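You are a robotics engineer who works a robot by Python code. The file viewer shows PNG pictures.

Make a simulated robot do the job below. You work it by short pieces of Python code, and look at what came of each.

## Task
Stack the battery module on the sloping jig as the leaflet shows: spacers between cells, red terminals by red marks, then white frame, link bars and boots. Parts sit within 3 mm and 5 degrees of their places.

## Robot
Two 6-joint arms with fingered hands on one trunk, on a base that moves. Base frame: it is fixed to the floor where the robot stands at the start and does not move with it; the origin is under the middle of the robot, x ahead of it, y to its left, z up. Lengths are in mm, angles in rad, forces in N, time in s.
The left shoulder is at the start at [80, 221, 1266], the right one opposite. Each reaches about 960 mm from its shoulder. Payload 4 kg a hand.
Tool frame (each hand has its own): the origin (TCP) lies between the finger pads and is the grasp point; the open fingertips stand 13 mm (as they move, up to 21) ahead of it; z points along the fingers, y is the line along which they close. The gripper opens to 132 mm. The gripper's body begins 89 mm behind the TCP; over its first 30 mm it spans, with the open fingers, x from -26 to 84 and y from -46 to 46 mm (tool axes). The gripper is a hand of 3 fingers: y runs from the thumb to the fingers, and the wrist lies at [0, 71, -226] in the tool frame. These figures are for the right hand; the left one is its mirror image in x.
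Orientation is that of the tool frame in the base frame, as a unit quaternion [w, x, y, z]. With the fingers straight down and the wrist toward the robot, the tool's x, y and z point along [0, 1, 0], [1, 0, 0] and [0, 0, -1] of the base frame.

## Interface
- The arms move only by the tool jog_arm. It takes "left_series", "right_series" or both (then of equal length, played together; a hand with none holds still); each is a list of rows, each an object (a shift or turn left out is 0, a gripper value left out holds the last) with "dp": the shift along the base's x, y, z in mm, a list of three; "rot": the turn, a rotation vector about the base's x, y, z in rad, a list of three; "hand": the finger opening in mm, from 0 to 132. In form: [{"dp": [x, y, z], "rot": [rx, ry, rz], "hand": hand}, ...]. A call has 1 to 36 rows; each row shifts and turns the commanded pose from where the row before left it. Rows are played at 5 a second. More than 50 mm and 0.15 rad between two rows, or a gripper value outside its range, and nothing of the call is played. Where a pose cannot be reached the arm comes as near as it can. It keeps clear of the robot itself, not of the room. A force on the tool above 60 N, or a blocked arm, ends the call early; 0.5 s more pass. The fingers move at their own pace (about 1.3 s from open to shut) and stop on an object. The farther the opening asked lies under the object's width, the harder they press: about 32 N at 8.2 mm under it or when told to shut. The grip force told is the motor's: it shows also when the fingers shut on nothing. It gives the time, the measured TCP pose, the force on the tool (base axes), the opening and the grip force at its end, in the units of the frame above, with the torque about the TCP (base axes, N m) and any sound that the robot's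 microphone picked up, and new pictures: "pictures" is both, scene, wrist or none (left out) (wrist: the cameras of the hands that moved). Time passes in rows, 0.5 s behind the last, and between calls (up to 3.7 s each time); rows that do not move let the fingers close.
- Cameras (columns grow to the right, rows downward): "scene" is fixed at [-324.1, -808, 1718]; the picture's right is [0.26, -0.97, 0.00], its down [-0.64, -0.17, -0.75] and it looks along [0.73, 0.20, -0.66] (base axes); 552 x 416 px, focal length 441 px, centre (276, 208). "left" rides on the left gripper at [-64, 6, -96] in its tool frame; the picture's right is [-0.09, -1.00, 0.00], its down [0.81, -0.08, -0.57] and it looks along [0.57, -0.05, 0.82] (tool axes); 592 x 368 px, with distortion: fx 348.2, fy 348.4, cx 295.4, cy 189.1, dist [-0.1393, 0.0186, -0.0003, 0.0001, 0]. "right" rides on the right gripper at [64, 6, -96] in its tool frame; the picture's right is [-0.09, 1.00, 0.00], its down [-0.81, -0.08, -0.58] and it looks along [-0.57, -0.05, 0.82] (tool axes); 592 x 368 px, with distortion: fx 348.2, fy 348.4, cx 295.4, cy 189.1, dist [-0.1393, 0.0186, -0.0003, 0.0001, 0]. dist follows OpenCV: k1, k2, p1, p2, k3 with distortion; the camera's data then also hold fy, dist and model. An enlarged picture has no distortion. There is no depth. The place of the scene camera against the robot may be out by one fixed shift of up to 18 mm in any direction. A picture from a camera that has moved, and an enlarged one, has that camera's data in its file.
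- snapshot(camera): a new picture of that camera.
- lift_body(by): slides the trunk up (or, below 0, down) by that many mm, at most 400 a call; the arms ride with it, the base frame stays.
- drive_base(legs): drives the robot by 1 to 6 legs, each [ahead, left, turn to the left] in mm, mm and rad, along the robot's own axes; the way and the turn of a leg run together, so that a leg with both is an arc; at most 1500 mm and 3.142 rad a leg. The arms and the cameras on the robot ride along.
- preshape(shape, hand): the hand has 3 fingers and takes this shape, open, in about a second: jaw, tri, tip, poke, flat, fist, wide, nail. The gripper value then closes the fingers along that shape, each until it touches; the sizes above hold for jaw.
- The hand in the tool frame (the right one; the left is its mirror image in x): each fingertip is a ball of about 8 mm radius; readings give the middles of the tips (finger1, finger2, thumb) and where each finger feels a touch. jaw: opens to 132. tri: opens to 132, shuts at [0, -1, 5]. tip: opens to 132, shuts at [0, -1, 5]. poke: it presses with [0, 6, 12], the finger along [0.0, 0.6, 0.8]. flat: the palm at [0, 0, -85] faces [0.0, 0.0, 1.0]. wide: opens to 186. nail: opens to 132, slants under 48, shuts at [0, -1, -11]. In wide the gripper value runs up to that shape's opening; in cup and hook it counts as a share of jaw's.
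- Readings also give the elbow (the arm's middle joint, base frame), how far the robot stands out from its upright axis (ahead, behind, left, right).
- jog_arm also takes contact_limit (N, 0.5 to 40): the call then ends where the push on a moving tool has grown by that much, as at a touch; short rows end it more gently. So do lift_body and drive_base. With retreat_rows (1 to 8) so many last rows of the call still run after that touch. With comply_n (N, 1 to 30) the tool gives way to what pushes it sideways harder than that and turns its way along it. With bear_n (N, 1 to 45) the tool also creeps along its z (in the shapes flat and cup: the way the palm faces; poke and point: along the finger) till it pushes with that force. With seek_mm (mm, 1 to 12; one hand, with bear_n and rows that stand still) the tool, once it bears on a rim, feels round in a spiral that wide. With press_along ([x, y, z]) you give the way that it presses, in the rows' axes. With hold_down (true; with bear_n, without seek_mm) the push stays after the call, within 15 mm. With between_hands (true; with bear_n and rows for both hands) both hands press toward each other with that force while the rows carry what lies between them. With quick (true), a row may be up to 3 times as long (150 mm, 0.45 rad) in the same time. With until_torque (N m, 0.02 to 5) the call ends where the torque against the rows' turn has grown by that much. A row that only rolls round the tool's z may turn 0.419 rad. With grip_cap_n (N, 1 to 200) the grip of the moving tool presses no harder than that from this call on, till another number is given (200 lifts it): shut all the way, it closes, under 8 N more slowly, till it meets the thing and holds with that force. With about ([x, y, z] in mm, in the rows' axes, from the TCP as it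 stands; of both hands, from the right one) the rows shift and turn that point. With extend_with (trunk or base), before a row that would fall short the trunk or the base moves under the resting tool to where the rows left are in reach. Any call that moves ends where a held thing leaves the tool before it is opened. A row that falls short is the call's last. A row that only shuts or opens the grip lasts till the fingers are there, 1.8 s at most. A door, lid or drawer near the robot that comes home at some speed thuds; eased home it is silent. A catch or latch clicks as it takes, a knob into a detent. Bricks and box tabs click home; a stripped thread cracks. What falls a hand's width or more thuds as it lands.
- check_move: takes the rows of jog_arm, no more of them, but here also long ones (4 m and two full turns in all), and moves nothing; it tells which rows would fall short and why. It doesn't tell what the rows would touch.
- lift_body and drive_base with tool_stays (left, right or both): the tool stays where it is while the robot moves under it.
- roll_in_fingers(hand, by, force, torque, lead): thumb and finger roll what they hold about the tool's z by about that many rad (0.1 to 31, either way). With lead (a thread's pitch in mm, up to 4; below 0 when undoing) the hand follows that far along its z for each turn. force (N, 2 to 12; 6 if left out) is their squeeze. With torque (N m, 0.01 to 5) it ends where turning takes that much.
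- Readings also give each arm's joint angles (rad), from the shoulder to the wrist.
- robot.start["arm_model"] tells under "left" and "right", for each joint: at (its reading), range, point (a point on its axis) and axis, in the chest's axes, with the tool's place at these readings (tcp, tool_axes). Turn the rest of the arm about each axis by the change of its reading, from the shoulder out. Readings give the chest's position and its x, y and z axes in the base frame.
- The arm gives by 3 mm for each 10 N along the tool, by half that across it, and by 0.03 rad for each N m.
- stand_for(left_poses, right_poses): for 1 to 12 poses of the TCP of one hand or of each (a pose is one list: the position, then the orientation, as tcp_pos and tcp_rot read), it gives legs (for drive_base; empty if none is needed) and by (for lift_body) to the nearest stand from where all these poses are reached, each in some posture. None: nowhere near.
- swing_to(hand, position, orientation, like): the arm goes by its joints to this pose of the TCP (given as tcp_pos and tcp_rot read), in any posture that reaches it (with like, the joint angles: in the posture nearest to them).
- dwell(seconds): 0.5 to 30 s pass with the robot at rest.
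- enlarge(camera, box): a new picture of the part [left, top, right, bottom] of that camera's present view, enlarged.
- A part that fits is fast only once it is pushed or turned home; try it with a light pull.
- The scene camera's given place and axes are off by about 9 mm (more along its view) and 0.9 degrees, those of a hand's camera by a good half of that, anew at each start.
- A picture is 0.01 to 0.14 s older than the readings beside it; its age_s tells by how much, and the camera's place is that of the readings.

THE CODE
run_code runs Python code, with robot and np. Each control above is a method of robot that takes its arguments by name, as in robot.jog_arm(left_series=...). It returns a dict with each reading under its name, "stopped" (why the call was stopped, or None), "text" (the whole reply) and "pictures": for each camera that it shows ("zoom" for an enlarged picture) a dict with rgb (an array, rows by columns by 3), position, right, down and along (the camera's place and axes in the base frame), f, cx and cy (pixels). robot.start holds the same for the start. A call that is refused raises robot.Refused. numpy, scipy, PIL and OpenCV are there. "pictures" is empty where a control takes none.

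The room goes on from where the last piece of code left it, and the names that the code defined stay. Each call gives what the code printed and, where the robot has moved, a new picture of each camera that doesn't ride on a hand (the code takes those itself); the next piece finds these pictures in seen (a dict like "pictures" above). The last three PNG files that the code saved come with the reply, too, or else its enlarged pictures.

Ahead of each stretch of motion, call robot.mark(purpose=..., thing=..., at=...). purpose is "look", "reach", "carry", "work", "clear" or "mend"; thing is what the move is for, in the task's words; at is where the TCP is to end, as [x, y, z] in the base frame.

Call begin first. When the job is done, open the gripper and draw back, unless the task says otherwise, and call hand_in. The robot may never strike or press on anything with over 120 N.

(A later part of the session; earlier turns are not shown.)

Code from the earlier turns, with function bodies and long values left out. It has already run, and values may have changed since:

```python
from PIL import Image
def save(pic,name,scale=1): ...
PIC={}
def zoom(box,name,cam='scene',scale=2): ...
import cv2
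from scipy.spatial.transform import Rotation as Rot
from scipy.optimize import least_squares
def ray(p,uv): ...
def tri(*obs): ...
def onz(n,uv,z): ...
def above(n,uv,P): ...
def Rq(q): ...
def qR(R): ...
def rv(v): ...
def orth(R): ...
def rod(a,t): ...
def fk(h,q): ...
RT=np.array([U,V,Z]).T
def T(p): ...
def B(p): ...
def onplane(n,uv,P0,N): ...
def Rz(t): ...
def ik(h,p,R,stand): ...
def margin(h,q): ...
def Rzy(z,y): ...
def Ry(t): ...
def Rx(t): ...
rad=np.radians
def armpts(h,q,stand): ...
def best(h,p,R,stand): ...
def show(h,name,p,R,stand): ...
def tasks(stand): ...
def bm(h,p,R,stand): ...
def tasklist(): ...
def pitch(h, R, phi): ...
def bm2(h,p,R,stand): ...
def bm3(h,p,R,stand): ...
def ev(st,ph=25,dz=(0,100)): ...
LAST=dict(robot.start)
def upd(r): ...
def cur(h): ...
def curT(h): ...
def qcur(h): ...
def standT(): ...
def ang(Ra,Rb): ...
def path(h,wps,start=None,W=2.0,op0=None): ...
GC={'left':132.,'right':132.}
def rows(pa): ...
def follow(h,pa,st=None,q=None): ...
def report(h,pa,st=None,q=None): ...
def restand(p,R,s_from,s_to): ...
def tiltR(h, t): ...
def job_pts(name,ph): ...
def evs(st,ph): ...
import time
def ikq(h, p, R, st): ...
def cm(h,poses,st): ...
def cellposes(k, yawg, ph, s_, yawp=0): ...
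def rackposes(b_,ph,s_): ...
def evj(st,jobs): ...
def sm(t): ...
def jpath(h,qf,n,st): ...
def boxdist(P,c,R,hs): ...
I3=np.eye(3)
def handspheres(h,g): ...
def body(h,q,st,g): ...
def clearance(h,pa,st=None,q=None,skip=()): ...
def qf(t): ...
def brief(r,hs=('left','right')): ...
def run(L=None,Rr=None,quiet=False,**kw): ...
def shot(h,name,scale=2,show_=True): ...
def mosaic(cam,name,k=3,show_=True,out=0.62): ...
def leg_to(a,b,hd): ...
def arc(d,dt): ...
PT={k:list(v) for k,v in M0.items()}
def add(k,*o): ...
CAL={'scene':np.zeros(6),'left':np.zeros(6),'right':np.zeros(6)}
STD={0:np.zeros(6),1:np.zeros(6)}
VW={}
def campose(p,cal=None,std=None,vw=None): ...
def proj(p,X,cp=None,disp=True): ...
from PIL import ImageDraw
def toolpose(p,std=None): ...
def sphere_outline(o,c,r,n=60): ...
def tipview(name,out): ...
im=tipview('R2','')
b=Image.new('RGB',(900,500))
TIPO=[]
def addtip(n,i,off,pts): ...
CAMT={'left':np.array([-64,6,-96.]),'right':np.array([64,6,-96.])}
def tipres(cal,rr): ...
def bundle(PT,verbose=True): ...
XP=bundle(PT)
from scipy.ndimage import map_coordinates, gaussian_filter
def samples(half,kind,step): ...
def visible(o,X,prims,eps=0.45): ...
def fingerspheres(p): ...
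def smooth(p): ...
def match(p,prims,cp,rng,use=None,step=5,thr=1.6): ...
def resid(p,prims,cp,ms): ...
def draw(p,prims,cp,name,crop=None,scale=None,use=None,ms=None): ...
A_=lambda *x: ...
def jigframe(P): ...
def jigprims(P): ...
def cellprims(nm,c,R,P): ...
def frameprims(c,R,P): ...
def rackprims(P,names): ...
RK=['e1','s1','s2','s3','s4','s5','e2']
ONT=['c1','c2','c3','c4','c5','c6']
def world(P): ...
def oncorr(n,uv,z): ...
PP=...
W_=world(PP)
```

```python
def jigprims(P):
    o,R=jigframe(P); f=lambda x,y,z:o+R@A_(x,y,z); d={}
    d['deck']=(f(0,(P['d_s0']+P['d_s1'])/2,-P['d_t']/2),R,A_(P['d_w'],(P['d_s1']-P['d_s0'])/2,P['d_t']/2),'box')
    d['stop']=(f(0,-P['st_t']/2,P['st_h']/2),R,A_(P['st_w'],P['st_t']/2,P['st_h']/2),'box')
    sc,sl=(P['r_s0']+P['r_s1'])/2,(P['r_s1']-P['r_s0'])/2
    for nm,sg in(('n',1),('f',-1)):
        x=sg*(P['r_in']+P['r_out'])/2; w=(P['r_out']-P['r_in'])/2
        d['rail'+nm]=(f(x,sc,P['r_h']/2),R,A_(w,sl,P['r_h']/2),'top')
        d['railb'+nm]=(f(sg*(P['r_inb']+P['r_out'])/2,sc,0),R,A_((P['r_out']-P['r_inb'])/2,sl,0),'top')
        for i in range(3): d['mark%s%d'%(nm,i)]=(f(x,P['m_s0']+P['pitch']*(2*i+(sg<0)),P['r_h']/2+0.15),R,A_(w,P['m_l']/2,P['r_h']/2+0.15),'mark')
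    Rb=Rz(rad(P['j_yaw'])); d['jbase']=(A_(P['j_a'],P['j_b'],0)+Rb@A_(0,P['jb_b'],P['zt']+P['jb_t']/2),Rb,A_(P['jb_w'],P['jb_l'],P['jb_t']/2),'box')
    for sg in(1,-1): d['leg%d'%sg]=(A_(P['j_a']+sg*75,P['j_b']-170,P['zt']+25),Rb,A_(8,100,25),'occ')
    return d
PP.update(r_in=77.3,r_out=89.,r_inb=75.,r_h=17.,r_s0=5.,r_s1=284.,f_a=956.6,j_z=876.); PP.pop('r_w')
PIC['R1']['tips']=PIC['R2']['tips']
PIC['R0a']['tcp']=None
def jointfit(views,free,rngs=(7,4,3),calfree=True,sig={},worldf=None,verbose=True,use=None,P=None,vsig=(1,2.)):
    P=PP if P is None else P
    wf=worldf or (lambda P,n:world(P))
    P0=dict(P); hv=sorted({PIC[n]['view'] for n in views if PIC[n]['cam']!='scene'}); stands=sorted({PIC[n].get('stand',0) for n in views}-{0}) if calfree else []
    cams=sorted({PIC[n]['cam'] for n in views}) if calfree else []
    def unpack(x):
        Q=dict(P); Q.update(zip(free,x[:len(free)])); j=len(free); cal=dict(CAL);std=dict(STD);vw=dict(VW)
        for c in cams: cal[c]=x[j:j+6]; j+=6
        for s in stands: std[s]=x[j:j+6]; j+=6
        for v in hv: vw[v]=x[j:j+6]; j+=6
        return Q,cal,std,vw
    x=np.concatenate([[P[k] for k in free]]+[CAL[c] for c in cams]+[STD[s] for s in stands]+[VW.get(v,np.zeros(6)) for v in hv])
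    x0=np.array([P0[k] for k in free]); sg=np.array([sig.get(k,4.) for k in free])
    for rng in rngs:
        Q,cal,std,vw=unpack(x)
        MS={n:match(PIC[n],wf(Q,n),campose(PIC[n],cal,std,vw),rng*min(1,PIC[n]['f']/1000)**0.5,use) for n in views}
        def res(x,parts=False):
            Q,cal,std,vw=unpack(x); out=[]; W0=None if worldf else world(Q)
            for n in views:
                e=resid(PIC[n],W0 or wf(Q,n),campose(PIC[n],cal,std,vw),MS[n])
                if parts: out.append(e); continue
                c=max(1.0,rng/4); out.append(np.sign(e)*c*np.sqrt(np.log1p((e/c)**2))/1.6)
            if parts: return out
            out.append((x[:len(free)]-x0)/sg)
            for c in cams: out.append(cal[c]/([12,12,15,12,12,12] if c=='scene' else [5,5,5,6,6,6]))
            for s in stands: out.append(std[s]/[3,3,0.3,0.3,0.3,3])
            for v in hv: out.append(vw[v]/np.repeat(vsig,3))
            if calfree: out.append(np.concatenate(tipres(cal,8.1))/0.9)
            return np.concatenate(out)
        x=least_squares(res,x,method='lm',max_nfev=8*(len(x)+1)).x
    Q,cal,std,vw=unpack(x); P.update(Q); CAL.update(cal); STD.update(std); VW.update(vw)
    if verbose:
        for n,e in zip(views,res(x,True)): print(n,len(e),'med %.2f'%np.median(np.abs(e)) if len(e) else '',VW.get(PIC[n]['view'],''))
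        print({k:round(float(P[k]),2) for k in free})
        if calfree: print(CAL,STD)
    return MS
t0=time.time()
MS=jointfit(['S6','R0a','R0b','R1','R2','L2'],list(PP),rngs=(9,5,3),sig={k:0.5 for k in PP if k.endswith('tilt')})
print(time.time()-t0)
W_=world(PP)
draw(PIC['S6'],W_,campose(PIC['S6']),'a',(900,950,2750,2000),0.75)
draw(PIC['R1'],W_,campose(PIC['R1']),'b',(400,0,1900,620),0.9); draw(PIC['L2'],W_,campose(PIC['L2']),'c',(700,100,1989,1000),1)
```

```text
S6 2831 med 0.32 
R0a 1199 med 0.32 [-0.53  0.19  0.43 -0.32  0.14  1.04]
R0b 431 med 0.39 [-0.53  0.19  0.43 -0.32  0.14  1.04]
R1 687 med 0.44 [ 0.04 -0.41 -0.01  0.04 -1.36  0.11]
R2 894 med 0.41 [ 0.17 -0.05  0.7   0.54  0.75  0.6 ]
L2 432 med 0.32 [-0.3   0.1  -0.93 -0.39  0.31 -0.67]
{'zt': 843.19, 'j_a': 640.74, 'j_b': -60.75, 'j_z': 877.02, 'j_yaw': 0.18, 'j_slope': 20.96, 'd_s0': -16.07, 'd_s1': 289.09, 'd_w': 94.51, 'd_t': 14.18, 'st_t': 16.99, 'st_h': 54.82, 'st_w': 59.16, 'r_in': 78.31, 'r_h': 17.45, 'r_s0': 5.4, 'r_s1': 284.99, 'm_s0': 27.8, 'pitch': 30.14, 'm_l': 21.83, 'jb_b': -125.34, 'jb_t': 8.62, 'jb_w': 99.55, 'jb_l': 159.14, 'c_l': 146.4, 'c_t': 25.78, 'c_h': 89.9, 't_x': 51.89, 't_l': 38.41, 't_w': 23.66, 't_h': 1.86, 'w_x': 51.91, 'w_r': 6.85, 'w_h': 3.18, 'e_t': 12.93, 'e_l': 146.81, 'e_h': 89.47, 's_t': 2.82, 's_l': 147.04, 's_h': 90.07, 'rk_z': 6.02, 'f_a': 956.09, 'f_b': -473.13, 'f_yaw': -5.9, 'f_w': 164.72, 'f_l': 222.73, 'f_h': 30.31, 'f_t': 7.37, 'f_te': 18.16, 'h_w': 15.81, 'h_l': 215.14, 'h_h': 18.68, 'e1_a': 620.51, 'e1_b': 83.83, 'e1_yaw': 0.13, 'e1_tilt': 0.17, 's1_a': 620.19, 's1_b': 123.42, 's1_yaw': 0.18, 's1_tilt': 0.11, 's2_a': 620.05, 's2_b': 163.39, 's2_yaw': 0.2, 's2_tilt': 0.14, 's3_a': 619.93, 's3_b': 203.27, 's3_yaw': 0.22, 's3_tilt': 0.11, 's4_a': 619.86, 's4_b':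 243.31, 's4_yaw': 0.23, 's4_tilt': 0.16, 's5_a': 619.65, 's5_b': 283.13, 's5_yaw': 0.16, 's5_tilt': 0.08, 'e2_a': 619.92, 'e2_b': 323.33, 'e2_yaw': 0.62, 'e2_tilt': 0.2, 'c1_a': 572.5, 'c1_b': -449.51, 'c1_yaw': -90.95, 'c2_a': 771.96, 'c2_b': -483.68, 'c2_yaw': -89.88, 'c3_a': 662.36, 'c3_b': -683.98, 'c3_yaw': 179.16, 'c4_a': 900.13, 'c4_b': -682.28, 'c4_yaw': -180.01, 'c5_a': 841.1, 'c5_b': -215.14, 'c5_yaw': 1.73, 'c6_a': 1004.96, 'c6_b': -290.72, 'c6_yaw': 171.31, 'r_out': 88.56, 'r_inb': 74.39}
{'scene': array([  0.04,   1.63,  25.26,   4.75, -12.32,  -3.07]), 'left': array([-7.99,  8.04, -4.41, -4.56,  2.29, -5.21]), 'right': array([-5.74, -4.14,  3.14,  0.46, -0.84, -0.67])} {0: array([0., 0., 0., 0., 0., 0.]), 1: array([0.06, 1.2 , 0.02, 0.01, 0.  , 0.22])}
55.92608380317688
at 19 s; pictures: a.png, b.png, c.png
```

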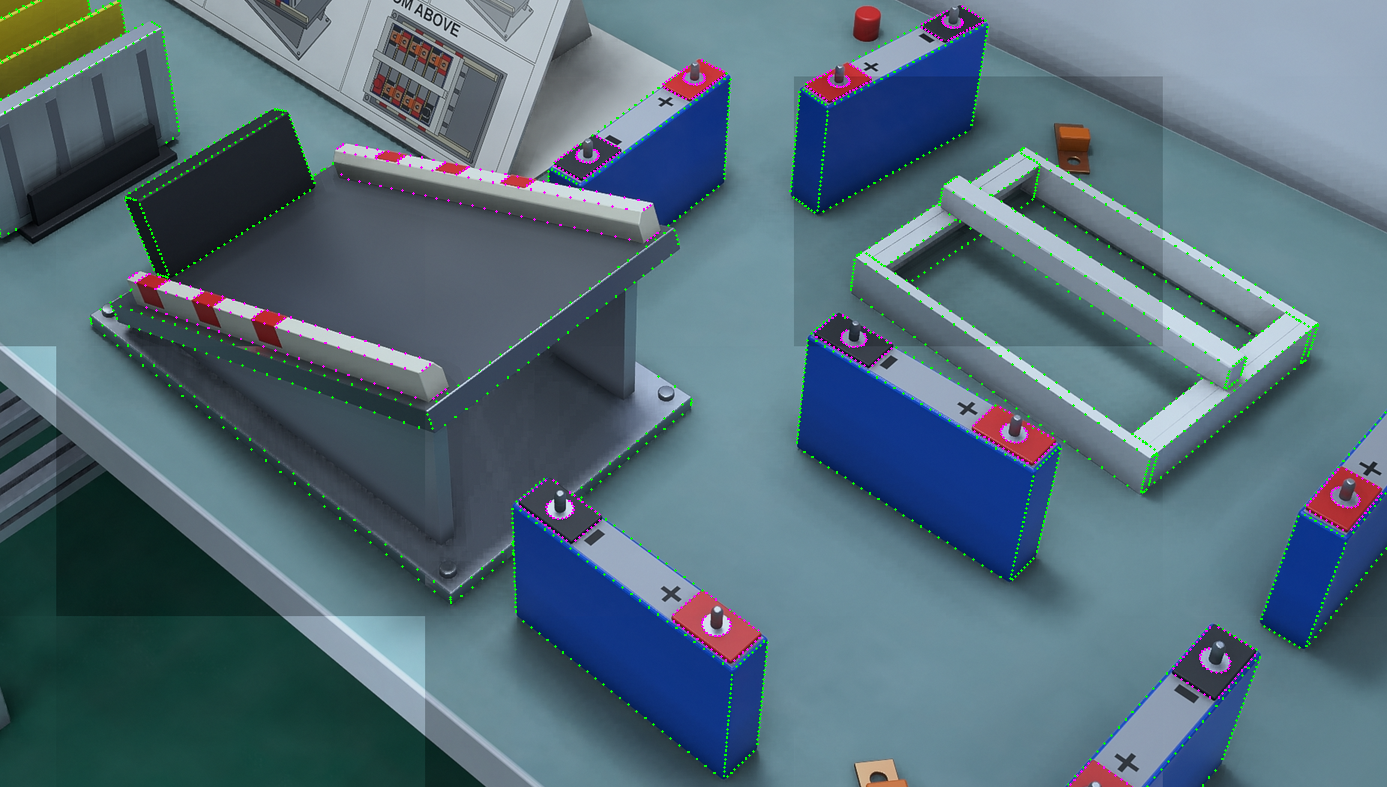

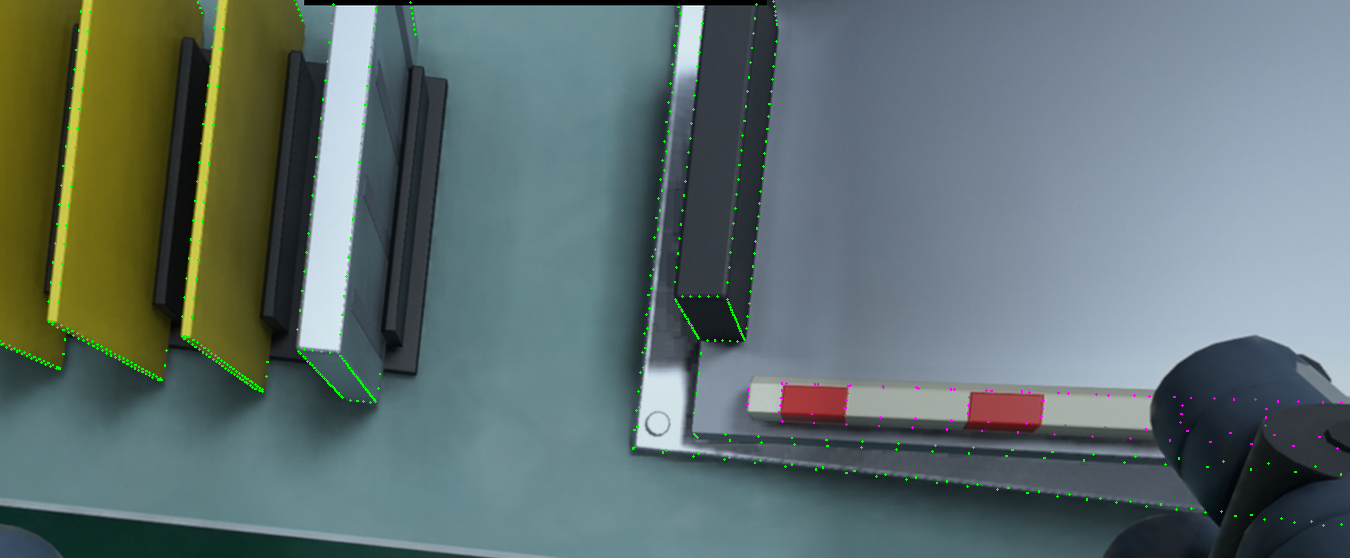

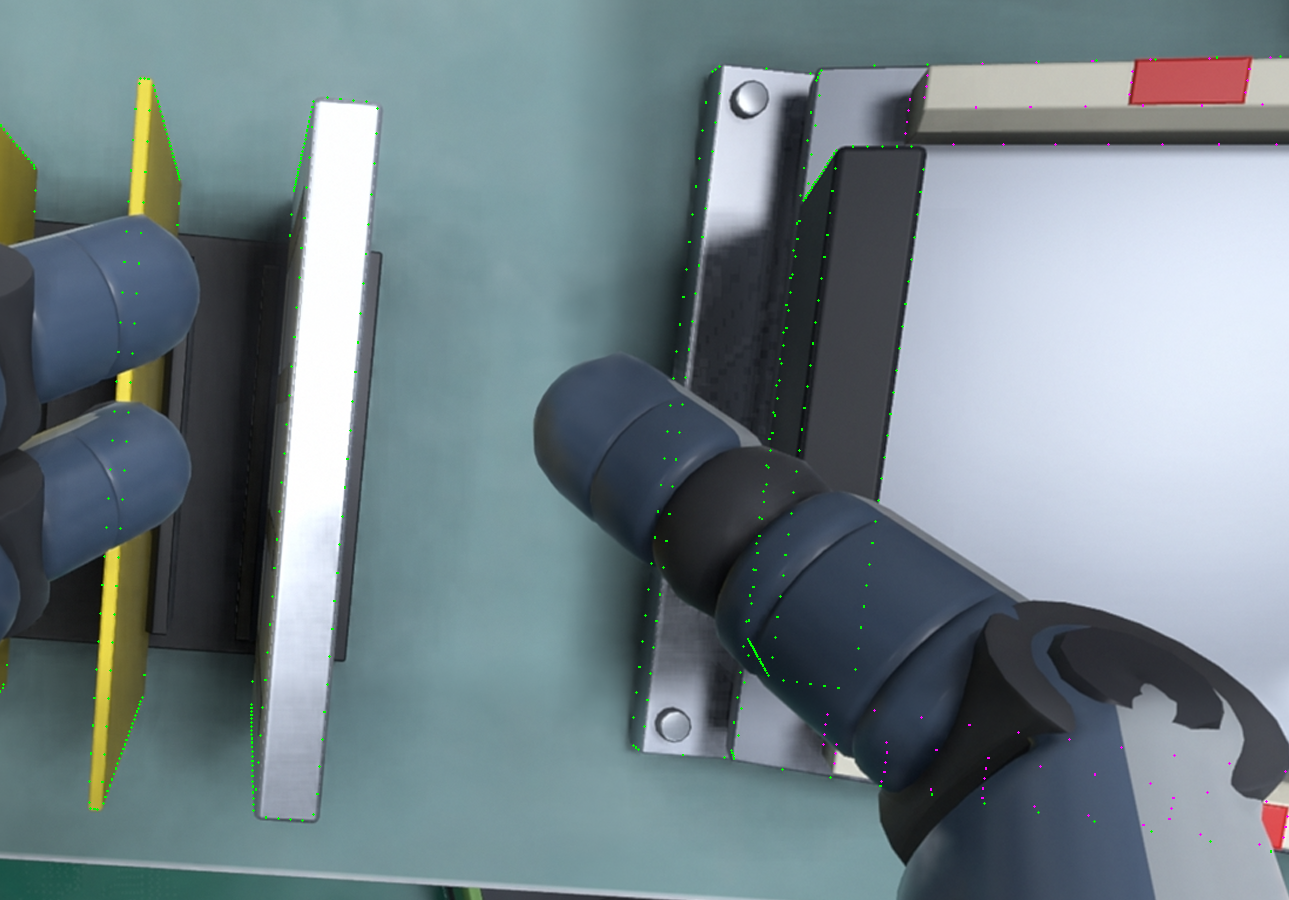

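```python
def intool(n,uv,x):
    p=PIC[n]; o,Rc=campose(p,vw={}); t,R=toolpose(p); s=p['scale']; d=R.T@Rc@A_((uv[0]/s-p['cx'])/p['f'],(uv[1]/s-p['cy'])/p['f'],1); o=(o-t)@R; return o+d*(x-o[0])/d[0]
for nm,uv,x in(('tipA',(510,243),-11),('k1',(397,226),-21),('k1 rim',(341,230),-19),('k1 rim',(454,232),-19),('k2',(228,334),-24),('k2 rim',(131,352),-22),('k2 rim',(322,330),-22),('thumb tip',(815,332),0),('thumb k1',(893,388),0),('thumb k2',(1135,480),-12)):
    print(nm,intool('L2',uv,x).round(1))
for nm,uv,x in(('k1',(1192,302),21),('thumb k1',(222,470),0),('thumb k2',(120,610),12)): print(nm,intool('R2',uv,x).round(1))
r=robot.enlarge(camera='scene',box=[60,50,200,160]); save(r['pictures']['zoom'],'a.png',2)
```

```text
tipA [-11.   27.9   4.3]
k1 [-21.   40.8 -16.1]
k1 rim [-19.   49.2 -14.7]
k1 rim [-19.   33.9 -11.7]
k2 [-24.   46.2 -51.2]
k2 rim [-22.   54.7 -52.5]
k2 rim [-22.   39.9 -46.1]
thumb tip [  0.  -29.2   1.9]
thumb k1 [  0.  -38.3 -14.8]
thumb k2 [-12.  -51.1 -47.7]
k1 [ 21.   68.9 -20.2]
thumb k1 [  0.  -70.5 -15.2]
thumb k2 [ 12.  -57.6 -51. ]
at 19 s; pictures: a.png
```

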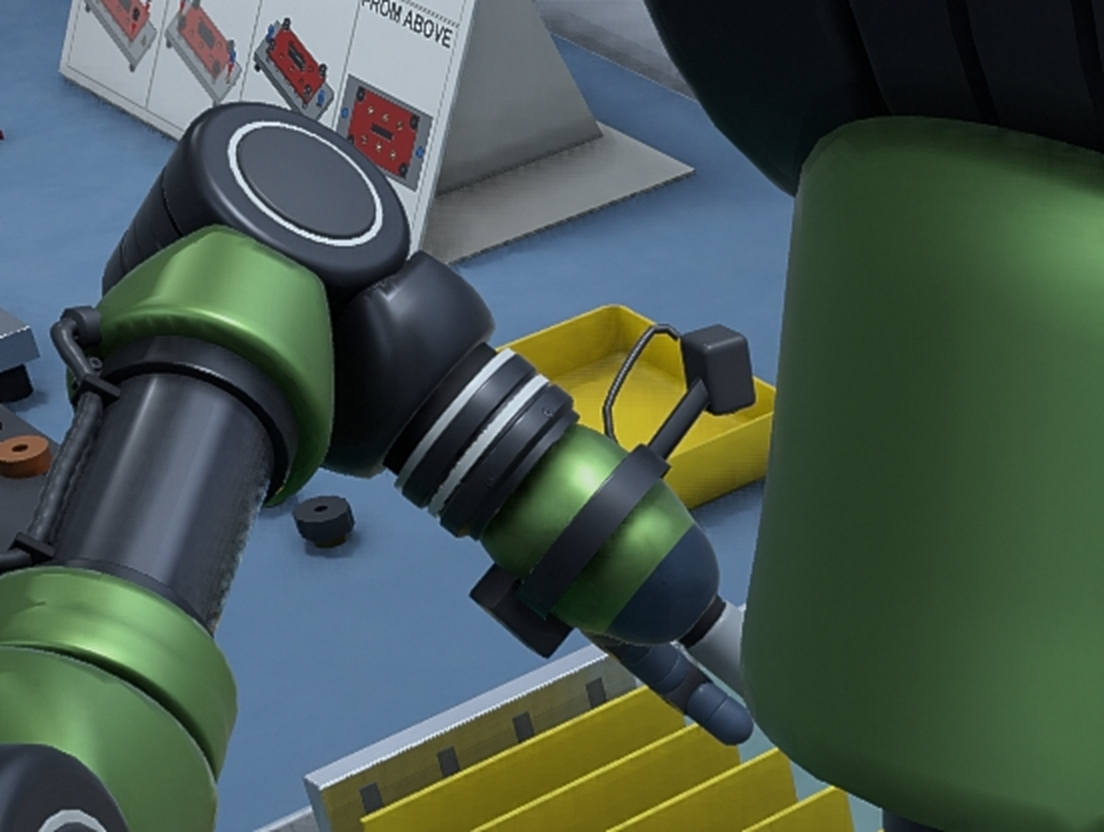

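```python
r=robot.snapshot(camera='left'); print([k for k in r if k!='pictures']); print(r['text'][:600])
for h in('left','right'):
    r=robot.snapshot(camera=h); z=r['pictures'][h]
    if h+'_tcp_pos' in r: print(r[h+'_tcp_pos'],LAST[h+'_tcp_pos'],(z['position']-np.array(r[h+'_tcp_pos']))@Rq(r[h+'_tcp_rot']))
    print(z['position'],PIC['L2' if h=='left' else 'R2']['position'])
print(LAST['left_tcp_rot'],np.linalg.norm(LAST['left_tcp_rot']))
st=standT()
for b_ in(84,123,163,203):
    for roll in(0,4,10):
        print(b_,roll,[ '%d: %.2f %.2f'%(ph,*[margin('left',ikq('left',A_(620,b_,z),Rx(rad(roll))@pitch('left',tiltR('left',0),rad(ph)),st)) for z in(935,975)]) for ph in(0,8,15,25)])
for s_ in(6,45,75,105):
    print(s_,[ '%d: %.2f %.2f'%(ph,*[margin('left',ikq('left',A_(640,-61-s_*0.934,877+s_*0.358+z),pitch('left',tiltR('left',rad(3)),rad(ph)),st)) for z in(85,170)]) for ph in(0,8,15,25)])
```

```text
['stopped', 'text', 'taken']
taken
[ 607.5 -216.  1145.1] [ 607.5 -216.  1145.1]
[ 394.7 -723.2 1230. ] [ 394.7 -723.2 1230. ]
[0.251, 0.23, 0.938, -0.06] 0.9996724463543045
84 0 ['0: 0.15 0.04', '8: 0.18 0.08', '15: 0.22 0.13', '25: 0.29 0.20']
84 4 ['0: 0.17 0.06', '8: 0.21 0.11', '15: 0.26 0.16', '25: 0.32 0.23']
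84 10 ['0: 0.21 0.10', '8: 0.26 0.16', '15: 0.31 0.21', '25: 0.39 0.29']
123 0 ['0: 0.16 0.04', '8: 0.18 0.08', '15: 0.22 0.11', '25: 0.27 0.18']
123 4 ['0: 0.18 0.06', '8: 0.21 0.10', '15: 0.25 0.15', '25: 0.30 0.21']
123 10 ['0: 0.22 0.10', '8: 0.26 0.15', '15: 0.30 0.20', '25: 0.36 0.27']
163 0 ['0: 0.21 0.07', '8: 0.21 0.09', '15: 0.23 0.12', '25: 0.27 0.17']
163 4 ['0: 0.21 0.08', '8: 0.23 0.11', '15: 0.25 0.14', '25: 0.30 0.20']
163 10 ['0: 0.24 0.12', '8: 0.27 0.15', '15: 0.30 0.19', '25: 0.35 0.25']
Traceback (most recent call last):
  File "code30", line 11, in <module>
    print(b_,roll,[ '%d: %.2f %.2f'%(ph,*[margin('left',ikq('left',A_(620,b_,z),Rx(rad(roll))@pitch('left',tiltR('left',0),rad(ph)),st)) for z in(935,975)]) for ph in(0,8,15,25)])
                                          ~~~~~~^^^^^^^^^^^^^^^^^^^^^^^^^^^^^^^^^^^^^^^^^^^^^^^^^^^^^^^^^^^^^^^^^^^^^^^^^^^^^^^^^^^^^^^^
  File "code10", line 33, in margin
    def margin(h,q): r=MOD[h]['rng']; return np.min(np.minimum(q-r[:,0],r[:,1]-q))
                                                               ~^~~~~~~
TypeError: unsupported operand type(s) for -: 'NoneType' and 'float'
at 19 s; pictures: none, as the robot has not moved
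```

```python
def camnom(h):
    sx=1 if h=='right' else -1; az=np.arctan2(6,64); t=rad(35)
    al=A_(-sx*np.cos(az)*np.sin(t),-np.sin(az)*np.sin(t),np.cos(t)); ri=A_(-np.sin(az),sx*np.cos(az),0)
    return np.array([ri,np.cross(al,ri),al]).T
def camtool(h,cal=None):
    c=(CAL if cal is None else cal)[h]; Rn=camnom(h); return CAMT[h]+Rn@c[:3],Rn@rv(c[3:]/1000)
def tipres(cal,rr):
    out=[]
    for n,i,pts in TIPO:
        p=PIC[n]; o,Rc=camtool(p['cam'],cal)
        d=np.c_[(pts-[p['cx'],p['cy']])/p['f'],np.ones(len(pts))]@Rc.T; d/=np.linalg.norm(d,axis=1)[:,None]
        out.append(np.linalg.norm(np.cross(d,p['tips'][i]-o),axis=1)-rr)
    return out
def toolpose(p,std=None,cp=None):
    o,Rc=cp or campose(p); oc,Rct=camtool(p['cam']); R=Rc@Rct.T; return o-R@oc,R
def fingerchain(tip):
    sy=np.sign(tip[1]) or 1; y=abs(tip[1]); k1=41+(y-28)*0.61; k2=47+(y-28)*0.22
    return [A_(*tip),A_(tip[0],sy*k1,tip[2]-np.sqrt(max(24.5**2-(k1-y)**2,25))),A_(tip[0],sy*k2,-50),A_(tip[0],sy*36,-92)]
def chainspheres(tips,rs=(8.1,8.7,10.5,12),n=5):
    C=[];r=[]
    for tip in tips:
        ch=fingerchain(tip)
        for i in range(3):
            for f in np.linspace(0,1,n,endpoint=False): C.append(ch[i]*(1-f)+ch[i+1]*f); r.append(rs[i]*(1-f)+rs[i+1]*f)
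    return np.array(C),np.array(r)
def fingerspheres(p):
    if 'tips' not in p: return None
    t,R=toolpose(p); C,r=chainspheres(p['tips'],(9.5,11,14,16),7); return C@R.T+t,r
SHAPE={'left':'jaw','right':'jaw'}
def handspheres(h,g):
    sx=1 if h=='right' else -1
    C,r=chainspheres([(12,g/2+8,5),(-12,g/2+8,5),(0,-g/2-9,4.3)])
    return np.vstack([C,[[0,0,-125.],[sx*68,6,-106.],[0,26,-172.]]]),np.r_[r,45,22,52]
def obstacles(skip=()):
    d={k:v[:3] for k,v in world(PP).items() if v[3] in('box','top','occ') and not any(k==s or k.startswith(s+'_') for s in skip)}
    d['table']=(A_(835,100,PP['zt']-20),I3,A_(340,900,20)); d['leaf']=(A_(878,86,973),Ry(rad(30)),A_(4,208,152)); d['wall']=(A_(1212,0,1300),I3,A_(50,1500,600))
    return d
HELD={'left':None,'right':None}   # (centre, R, half) in the tool frame
def boxpts(c,R,hs):
    g=[np.linspace(-1,1,max(2,int(x/4)+1)) for x in hs]; L=np.array(np.meshgrid(*g)).reshape(3,-1).T; L=L[(np.abs(L)==1).sum(1)>=2]; return c+(L*hs)@R.T
def clearance(h,pa,st=None,q=None,skip=(),lim=25,gmin=0):
    st=st or standT(); out={};out2={}; O=obstacles(skip)
    fine=[]
    for a,b in zip(pa[:-1],pa[1:]):
        for f in(0,0.5): fine.append((a[0]*(1-f)+b[0]*f,orth(a[1]*(1-f)+b[1]*f),a[2]*(1-f)+b[2]*f))
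    fine.append(pa[-1]); Q=follow(h,fine,st,q); hp=boxpts(*HELD[h]) if HELD[h] else None
    for i,(x,w) in enumerate(zip(Q,fine)):
        if x is None: continue
        c,r=body(h,x,st,max(w[2],gmin))
        for k,o in O.items():
            d=(boxdist(c,*o)-r); j=int(d.argmin())
            if k not in out or d[j]<out[k][0]: out[k]=(round(float(d[j]),1),i/2,j)
            if hp is not None:
                d=boxdist(hp@w[1].T+w[0],*o).min()
                if k not in out2 or d<out2[k][0]: out2[k]=(round(float(d),1),i/2)
    print('  hand clear',{k:v for k,v in out.items() if v[0]<lim})
    if hp is not None: print('  part clear',{k:v for k,v in out2.items() if v[0]<lim})
EST={}
def readT(h): p,R=cur(h); return T(p),RT.T@R
def curT(h): return EST[h]
EST['left']=toolpose(PIC['L2']); EST['right']=toolpose(PIC['R2'])
for h in EST: print(h,EST[h][0],readT(h)[0],np.degrees(Rot.from_matrix(EST[h][1]@readT(h)[1].T).as_rotvec()))
PINCH=A_(0,-0.5,4.7)
def grasp(h,c,Rp,H,d,ph,roll,dy=0,dx=0):
    """c bottom middle, Rp part axes (x ahead, y left); tool pose"""
    R=Rp@Rx(rad(roll))@pitch(h,tiltR(h,0),rad(ph)); return c+Rp@A_(dx,dy,H-d)-R@PINCH,R
def run(L=None,Rr=None,quiet=False,**kw):
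    a={}
    rl=rows(L) if L is not None else None; rr=rows(Rr) if Rr is not None else None
    n=max(len(x) for x in(rl,rr) if x is not None)
    pad=lambda x:x+[{'dp':[0,0,0]}]*(n-len(x))
    assert n<=36,n
    if rl is not None: a['left_series']=pad(rl)
    if rr is not None: a['right_series']=pad(rr)
    r=upd(robot.jog_arm(**a,**kw))
    print('t',r['time_s'],'stopped',r['stopped'])
    for h,x in(('left',L),('right',Rr)):
        if x is None: continue
        GC[h]=x[-1][2]; p,R=readT(h); p=p+STD[STAND][:3]
        e=p-x[-1][0]; er=np.degrees(Rot.from_matrix(R@x[-1][1].T).as_rotvec())
        EST[h]=(x[-1][0],x[-1][1]) if not r['stopped'] and np.linalg.norm(e)<5 else (p,R)
        print(' ',h,'at',p.round(1),'err',e.round(1),er.round(2),'F',T(r[h+'_ft_force']).round(1),'M',T(r[h+'_moment']).round(2),'open',r[h+'_opening'],'grip',r[h+'_gripper_force'],'q',qcur(h))
    for line in r['text'].split('\n'):
        k=line.split(':')[0]
        if (k not in r or 'touch' in k or 'sound' in k or 'mean' in k) and not line.startswith('at '): print('  >',line[:400])
    return r
STAND=1
def mark(purpose,thing,p): robot.mark(purpose=purpose,thing=thing,at=[float(x) for x in B(p)])
def rackpose(k): return A_(PP[k+'_a'],PP[k+'_b'],PP['zt']+PP['rk_z']),Rz(rad(PP[k+'_yaw']))@Rx(rad(PP[k+'_tilt']))
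c,Rp=rackpose('e1'); G,RG=grasp('left',c,Rp,90,11.5,15,12,dy=-1.5)
pa=path('left',[dict(p=G+A_(0,-2,30),R=RG,g=25,v=30),dict(p=G,v=12)]); report('left',pa); clearance('left',pa)
```

```text
left [ 630.8    84.95 1030.91] [ 630.99   83.38 1032.  ] [0.09 0.09 0.07]
right [ 686.95 -462.48 1113.9 ] [ 688.27 -463.68 1112.9 ] [-0.04  0.18  0.12]
left rows 8 unreach 0 min margin 0.14 at 0 [ 0.49  0.14  1.59  0.85 -1.87  0.79] min q4 1.39 max dq 0.11 elbow z 1209 end [ 0.34  0.15  1.39  0.52 -1.66  0.83]
  hand clear {'e1': (3.8, 7.0, 15), 's1': (2.5, 8.0, 4)}
at 19 s; pictures: none, as the robot has not moved
```

```python
NV=[0]
def look(h,name=None,k=3,free=(),worldf=None,rngs=(14,7,3),use=None,show_=True,sig={},vsig=(1.5,3.),crop=None,scale=None,setest=True):
    NV[0]+=1; name=name or '%s%d'%(h[0],NV[0]); p=mosaic(h,name,k,show_=False); p.update(view=name,stand=STAND,tips=np.array(LAST[h+'_fingertips']))
    jointfit([name],list(free),rngs=rngs,calfree=False,worldf=worldf,use=use,sig=sig,vsig=vsig)
    t,R=toolpose(p); print(name,'tool seen',t.round(1),'vs est',(t-EST[h][0]).round(1),np.degrees(Rot.from_matrix(R@EST[h][1].T).as_rotvec()).round(2))
    if setest: EST[h]=(t,R)
    if show_: draw(p,(worldf or (lambda P,n:world(P)))(PP,name),campose(p),name,crop,scale)
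    return name
mark('reach','end plate',G)
r=run(L=path('left',[dict(p=G+A_(0,-1,32),R=RG,g=25,v=30)]))
n=look('left')
```

```text
t 20.0 stopped None
  left at [617.3  82.2 964.1] err [-2.   1.6 -0.1] [ 0.1  -0.1  -0.05] F [0.2 0.1 0.9] M [-0.01  0.    0.04] open 26.8 grip 0.0 q [ 0.33  0.12  1.51  0.53 -1.74  0.88]
l1 252 med 0.75 [-0.08  0.49 -0.52 -1.64  0.88  1.44]
{}
l1 tool seen [617.9  81.5 964.6] vs est [-1.4  0.9  0.3] [ 0.08 -0.04 -0.12]
at 20 s; pictures: scene, l1.png
```

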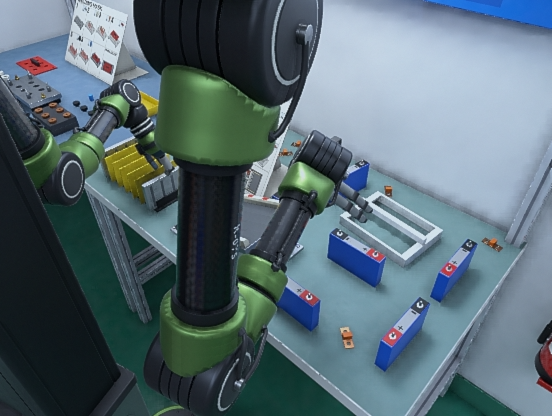

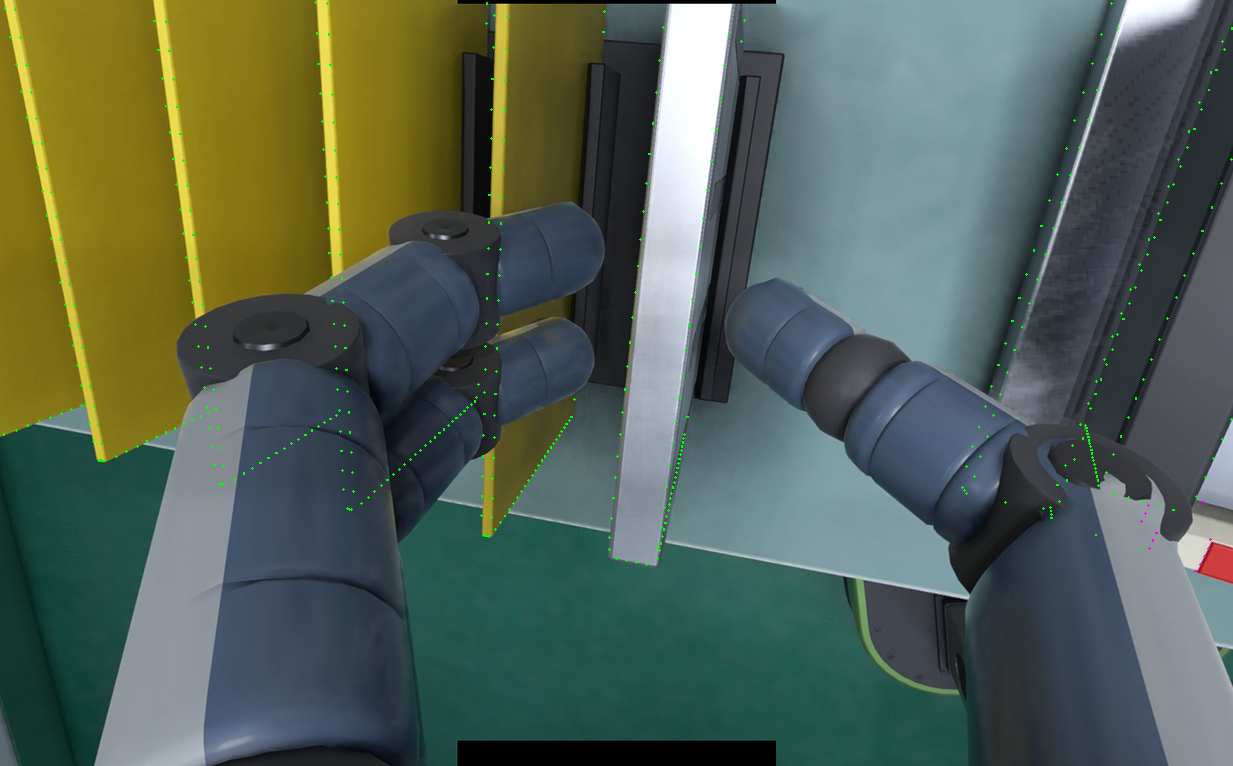

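```python
def hold(h,g,n=1,dp=(0,0,0)):
    p,R=EST[h]; return [(p,R,GC[h])]+[(p+A_(*dp)*(i+1)/n,R,float(g)) for i in range(n)]
def go(h,pa,**kw): return run(**{('L' if h=='left' else 'Rr'):pa},**kw)
r=go('left',path('left',[dict(p=G,R=RG,v=12)],W=1),contact_limit=8)
if not r['stopped']:
    r=go('left',hold('left',0,2,(0,1,0))); print(r['left_fingertips'])
    print(r['text'])
```

```text
t 21.8 stopped None
  left at [620.7  82.  932. ] err [ 1.4  0.4 -0.2] [ 0.02 -0.24 -0.07] F [0.5 0.1 1.2] M [ 0.01  0.   -0.04] open 26.2 grip 0.0 q [ 0.34  0.14  1.4   0.53 -1.66  0.83]
t 24.0 stopped None
  left at [621.1  82.1 932.2] err [ 1.8 -0.5 -0. ] [ 0.02 -0.24 -0.07] F [-0.5 -0.1  0. ] M [-0.03  0.04  0.01] open 10.9 grip 32.2 q [ 0.33  0.14  1.4   0.53 -1.66  0.83]
  > left_touch: [[-12.2, 8.3, 4.7], [10.9, 6.8, 3.6], [0.5, -6.6, 4.1]]
[[-11.7, 12.4, 5.1], [11.7, 12.3, 5.5], [0.4, -12.1, 2.7]]
time_s: 24.0
left_tcp_pos: [588.2, -215.0, 932.2]
left_tcp_rot: [0.153, 0.247, 0.954, 0.071]
left_ft_force: [-0.5, 0.1, 0.0]
left_moment: [-0.01, 0.05, 0.01]
left_opening: 10.9
left_gripper_force: 32.2
left_shape: jaw
left_fingertips: [[-11.7, 12.4, 5.1], [11.7, 12.3, 5.5], [0.4, -12.1, 2.7]]
left_touch: [[-12.2, 8.3, 4.7], [10.9, 6.8, 3.6], [0.5, -6.6, 4.1]]
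left_joint angles: [0.333, 0.138, 0.0, 1.401, 0.525, -1.66, 0.829]
left_elbow: [210.1, -223.3, 1210.2]
right_tcp_pos: [396.3, -729.5, 1113.0]
right_tcp_rot: [0.112, 0.929, -0.211, 0.284]
right_ft_force: [-0.7, -0.1, -0.1]
right_moment: [-0.01, 0.01, -0.01]
right_opening: 131.8
right_gripper_force: 0.1
right_shape: jaw
right_fingertips: [[12.6, 74.2, 4.9], [-11.3, 74.0, 3.9], [-0.3, -75.2, 4.2]]
right_joint angles: [0.049, -0.414, 0.0, 2.346, 0.501, -1.272, 1.581]
right_elbow: [-73.4, -647.0, 1214.9]
left joints allow a turn about the tool's z of: [4.014, -1.92]
trunk travel left (down, up): [-829.0, 11.0]
robot x, y, heading: [6.0, -436.4, -0.174]
stands out: [586.0, 290.0, 425.0, 303.0]
chest position: [4.6, -437.5, 1575.5]
chest axes: [[0.9844, -0.1757, -0.0017], [0.1757, 0.9844, -0.0004], [0.0017, 0.0001, 1.0]]
at 24 s; pictures: scene
```

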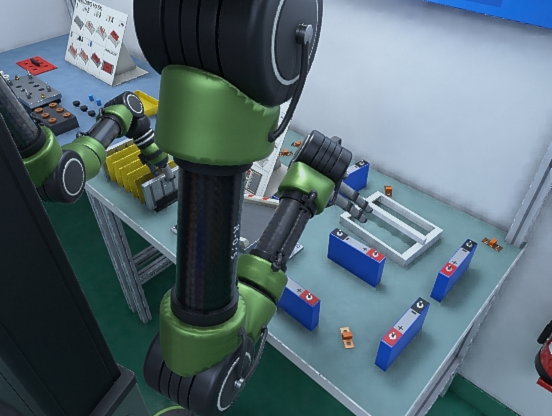

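```python
INH={}
def sethold(h,c,Rp,dims):
    t,R=EST[h]; INH[h]=(R.T@(c-t),R.T@Rp,A_(*dims)); HELD[h]=(INH[h][0]+INH[h][1]@A_(0,0,dims[2]/2),INH[h][1],A_(*dims)/2)
def tp(h,c,Rp,**kw):
    R=Rp@INH[h][1].T; return dict(p=c-R@INH[h][0],R=R,**kw)
def partpose(h,pose=None):
    t,R=(pose or EST[h])[:2]; return t+R@INH[h][0],R@INH[h][1]
def JF(P=None):
    P=P or PP; return A_(P['j_a'],P['j_b'],P['j_z']),Rz(rad(P['j_yaw']))@Rx(-rad(P['j_slope']))
def jp(s_up,n,delta,t,x=0):
    O,RJ=JF(); Rp=RJ@Rx(rad(delta)); return O+RJ@A_(x,-s_up,n)+Rp@A_(0,t/2,0),Rp
def injig(c,Rp,t):
    O,RJ=JF(); v=(c-Rp@A_(0,t/2,0)-O)@RJ; return 'x %.2f s_up %.2f n %.2f'%(v[0],-v[1],v[2])+' rot '+str(np.degrees(Rot.from_matrix(RJ.T@Rp).as_rotvec()).round(2))
c,Rp=rackpose('e1'); sethold('left',c,Rp,(147,13.3,90)); RK.remove('e1')
ch,Rh=jp(13.3+9,26,4,13.3)
pa=path('left',[tp('left',c+A_(0,0,42),Rp,v=22),tp('left',A_(632,10,945),Rx(rad(-2)),v=35),tp('left',A_(640,-55,955),Rx(rad(-10)),v=35),tp('left',ch+JF()[1]@A_(0,-2,28),Rh,v=25),tp('left',ch,Rh,v=20)])
report('left',pa); clearance('left',pa,gmin=10)
```

```text
left rows 11 unreach 0 min margin 0.15 at 7 [ 0.17  0.08  1.74  0.7  -1.86  1.19] min q4 1.39 max dq 0.08 elbow z 1205 end [ 0.19  0.1   1.56  0.82 -1.79  1.12]
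  hand clear {'s1': (3.0, 0.0, 5)}
  part clear {'stop': (9.0, 11.0), 'railn': (9.8, 11.0), 'railf': (9.8, 11.0), 'rackbase': (-11.6, 1.0), 'table': (6.0, 0.0)}
at 24 s; pictures: none, as the robot has not moved
```

```python
pa=path('left',[tp('left',c+A_(0,0,62),Rp,v=24),tp('left',A_(632,10,950),Rx(rad(-2)),v=38),tp('left',A_(640,-55,955),Rx(rad(-10)),v=38),tp('left',ch+JF()[1]@A_(0,-2,28),Rh,v=25),tp('left',ch,Rh,v=20)])
mark('carry','end plate',tp('left',*jp(13.3,0,0,13.3))['p'])
r=go('left',pa)
STACK={}   # name -> dict(kind,x,s,n,rx,ry,rz,flip)
def partprims(nm,c,R,P,flip=1):
    if nm[0]=='c': return cellprims(nm,c,R@Rz(0 if flip>0 else np.pi),P)
    t,l,h=[P[nm[0]+'_'+x] for x in 'tlh']; return {nm:(c+R@A_(0,0,h/2),R,A_(l,t,h)/2,'box')}
FLIP={}
def stackpose(k,P=None):
    P=P or PP; O,RJ=JF(P); return O+RJ@A_(P[k+'_x'],-P[k+'_s'],P[k+'_n']),RJ@rv(rad(A_(P[k+'_rx'],P[k+'_ry'],P[k+'_rz'])))
STK=[]; ONFRAME=[True]; EXTRA=[]
def world(P):
    d=jigprims(P); d.update(rackprims(P,RK))
    for k in ONT: d.update(cellprims(k,A_(P[k+'_a'],P[k+'_b'],P['zt']),Rz(rad(P[k+'_yaw'])),P))
    if ONFRAME[0]: d.update(frameprims(A_(P['f_a'],P['f_b'],P['zt']),Rz(rad(P['f_yaw'])),P))
    for k in STK: d.update(partprims(k,*stackpose(k,P),P,FLIP.get(k,1)))
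    for f in EXTRA: d.update(f(P))
    return d
HP=['hx','hy','hz','hrx','hry','hrz']
def lookheld(h,nm,free=(),flip=1,hsig=(2,0.7,1.5,2,1.5,1),rngs=(16,8,3),sig={},primf=None,refit=None,**kw):
    """picture with a part in the hand: fits the camera against the world and the part against the camera"""
    if refit is None:
        NV[0]+=1; name='%s%d'%(h[0],NV[0]); p=mosaic(h,name,3,show_=False); p.update(view=name,stand=STAND,tips=np.array(LAST[h+'_fingertips']))
    else: name=refit; p=PIC[name]
    for k in HP: PP[k]=0.
    c0,R0,dims=INH[h]; piv=c0+R0@A_(0,0,dims[2]-10)
    def inhand(P):
        R=R0@rv(rad(A_(P['hrx'],P['hry'],P['hrz']))); return piv+R0@A_(P['hx'],P['hy'],P['hz'])-R@A_(0,0,dims[2]-10),R
    primf=primf or (lambda c,R,P:partprims(nm,c,R,P,flip))
    # held part first, camera fixed (pose relative to the camera), then the world, then both once more
    def wf(P,n):
        t,R=toolpose(p); c,Rp=inhand(P); d=world(P); d.update(primf(t+R@c,R@Rp,P)); return d
    isheld=lambda k:k==nm or k.startswith(nm+'_')
    jointfit([name],list(free),rngs=rngs,calfree=False,worldf=wf,use=lambda k:not isheld(k),sig=sig,vsig=(1.5,3.))
    keep=VW[name].copy(); t,R=toolpose(p); cp=campose(p); x=np.zeros(6); W0=world(PP)
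    for rng in rngs:
        def pr(x):
            c,Rp=inhand(dict(zip(HP,x))); return primf(t+R@c,R@Rp,PP)
        ms=match(p,{**W0,**pr(x)},cp,rng,isheld,step=3)
        cc=max(1.,rng/4)
        def res(x):
            e=resid(p,pr(x),cp,ms); return np.r_[np.sign(e)*cc*np.sqrt(np.log1p((e/cc)**2))/1.6,x/np.array(hsig)]
        x=least_squares(res,x,method='lm').x
    e=resid(p,pr(x),cp,ms); print('held',len(e),'med %.2f'%np.median(np.abs(e)),x.round(2))
    c,Rp=inhand(dict(zip(HP,x))); print(name,'tool seen',t.round(1),'vs est',(t-EST[h][0]).round(1),np.degrees(Rot.from_matrix(R@EST[h][1].T).as_rotvec()).round(2))
    EST[h]=(t,R); sethold(h,t+R@c,R@Rp,dims); print(injig(*partpose(h),dims[1]))
    draw(p,{**W0,**pr(x)},cp,name,**kw); return name
n=lookheld('left','e1')
```

```text
t 27.2 stopped None
  left at [641.4 -43.8 987.3] err [ 2.  -1.2  0.3] [ 0.15 -0.    0.18] F [-0.5  0.3 -3.5] M [ 0.04 -0.01 -0.01] open 10.8 grip 31.9 q [ 0.18  0.09  1.57  0.82 -1.78  1.13]
  > left_touch: [[-12.4, 7.4, 3.6], [11.0, 6.7, 4.1], [0.7, -6.7, 3.7]]
l2 82 med 0.57 [ 1.71  0.76 -0.65  0.12  1.11 -0.76]
{}
held 85 med 0.47 [ 0.53 -0.49  1.09  1.71  1.04 -0.34]
l2 tool seen [640.2 -44.8 987.2] vs est [ 0.8 -2.2  0.1] [0.08 0.15 0.04]
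x -0.37 s_up 22.45 n 26.43 rot [ 5.79  1.18 -0.22]
at 27 s; pictures: scene, l2.png
```

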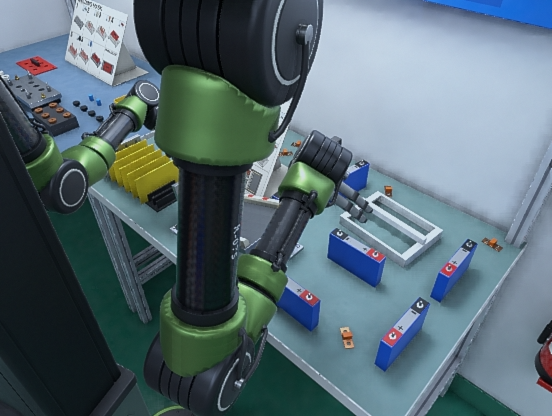

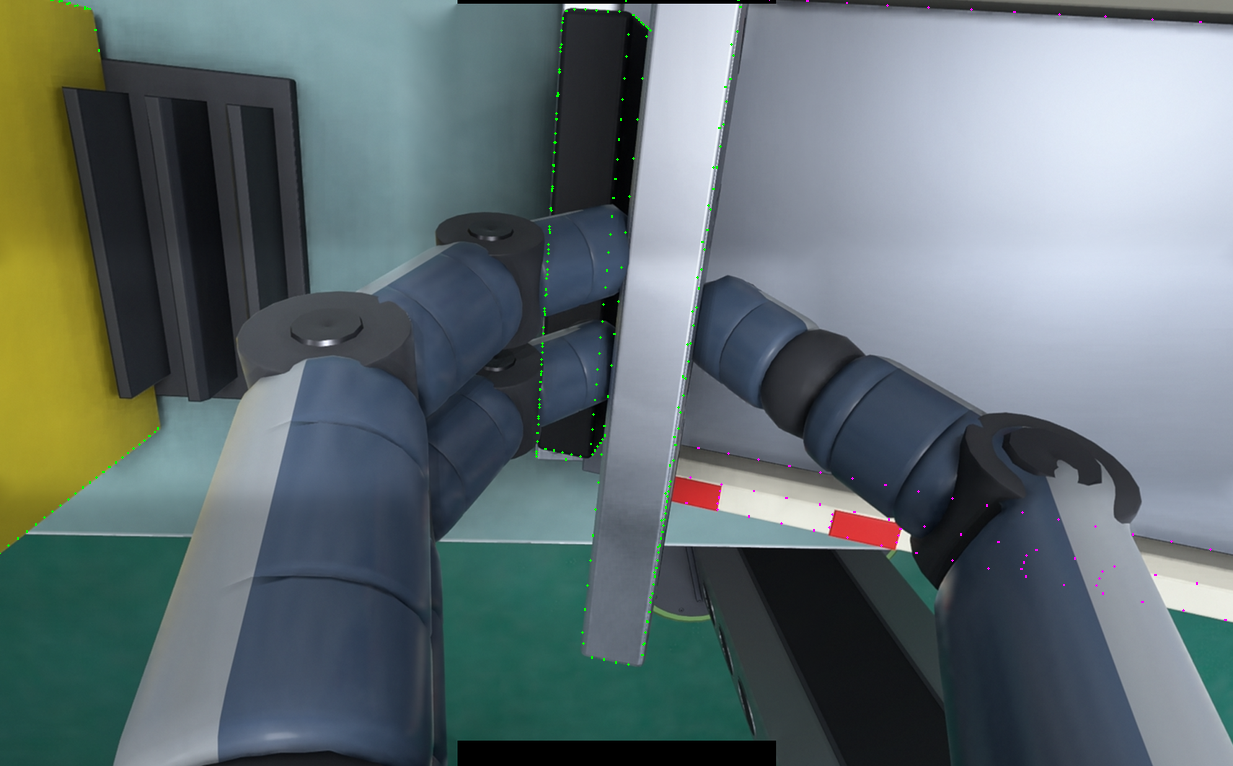

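```python
p=PIC['l2']; cp=campose(p)
Image.fromarray(p['rgb']).crop((850,780,1250,1130)).resize((1200,1050),Image.LANCZOS).save('a.png')
Image.fromarray(p['rgb']).crop((880,0,1280,300)).resize((1200,900),Image.LANCZOS).save('b.png')
print(LAST['left_fingertips'],LAST['left_touch'])
```

```text
[[-11.7, 12.4, 5.1], [11.7, 12.3, 5.5], [0.4, -12.1, 2.7]] [[-12.4, 7.4, 3.6], [11.0, 6.7, 4.1], [0.7, -6.7, 3.7]]
at 27 s; pictures: a.png, b.png
```

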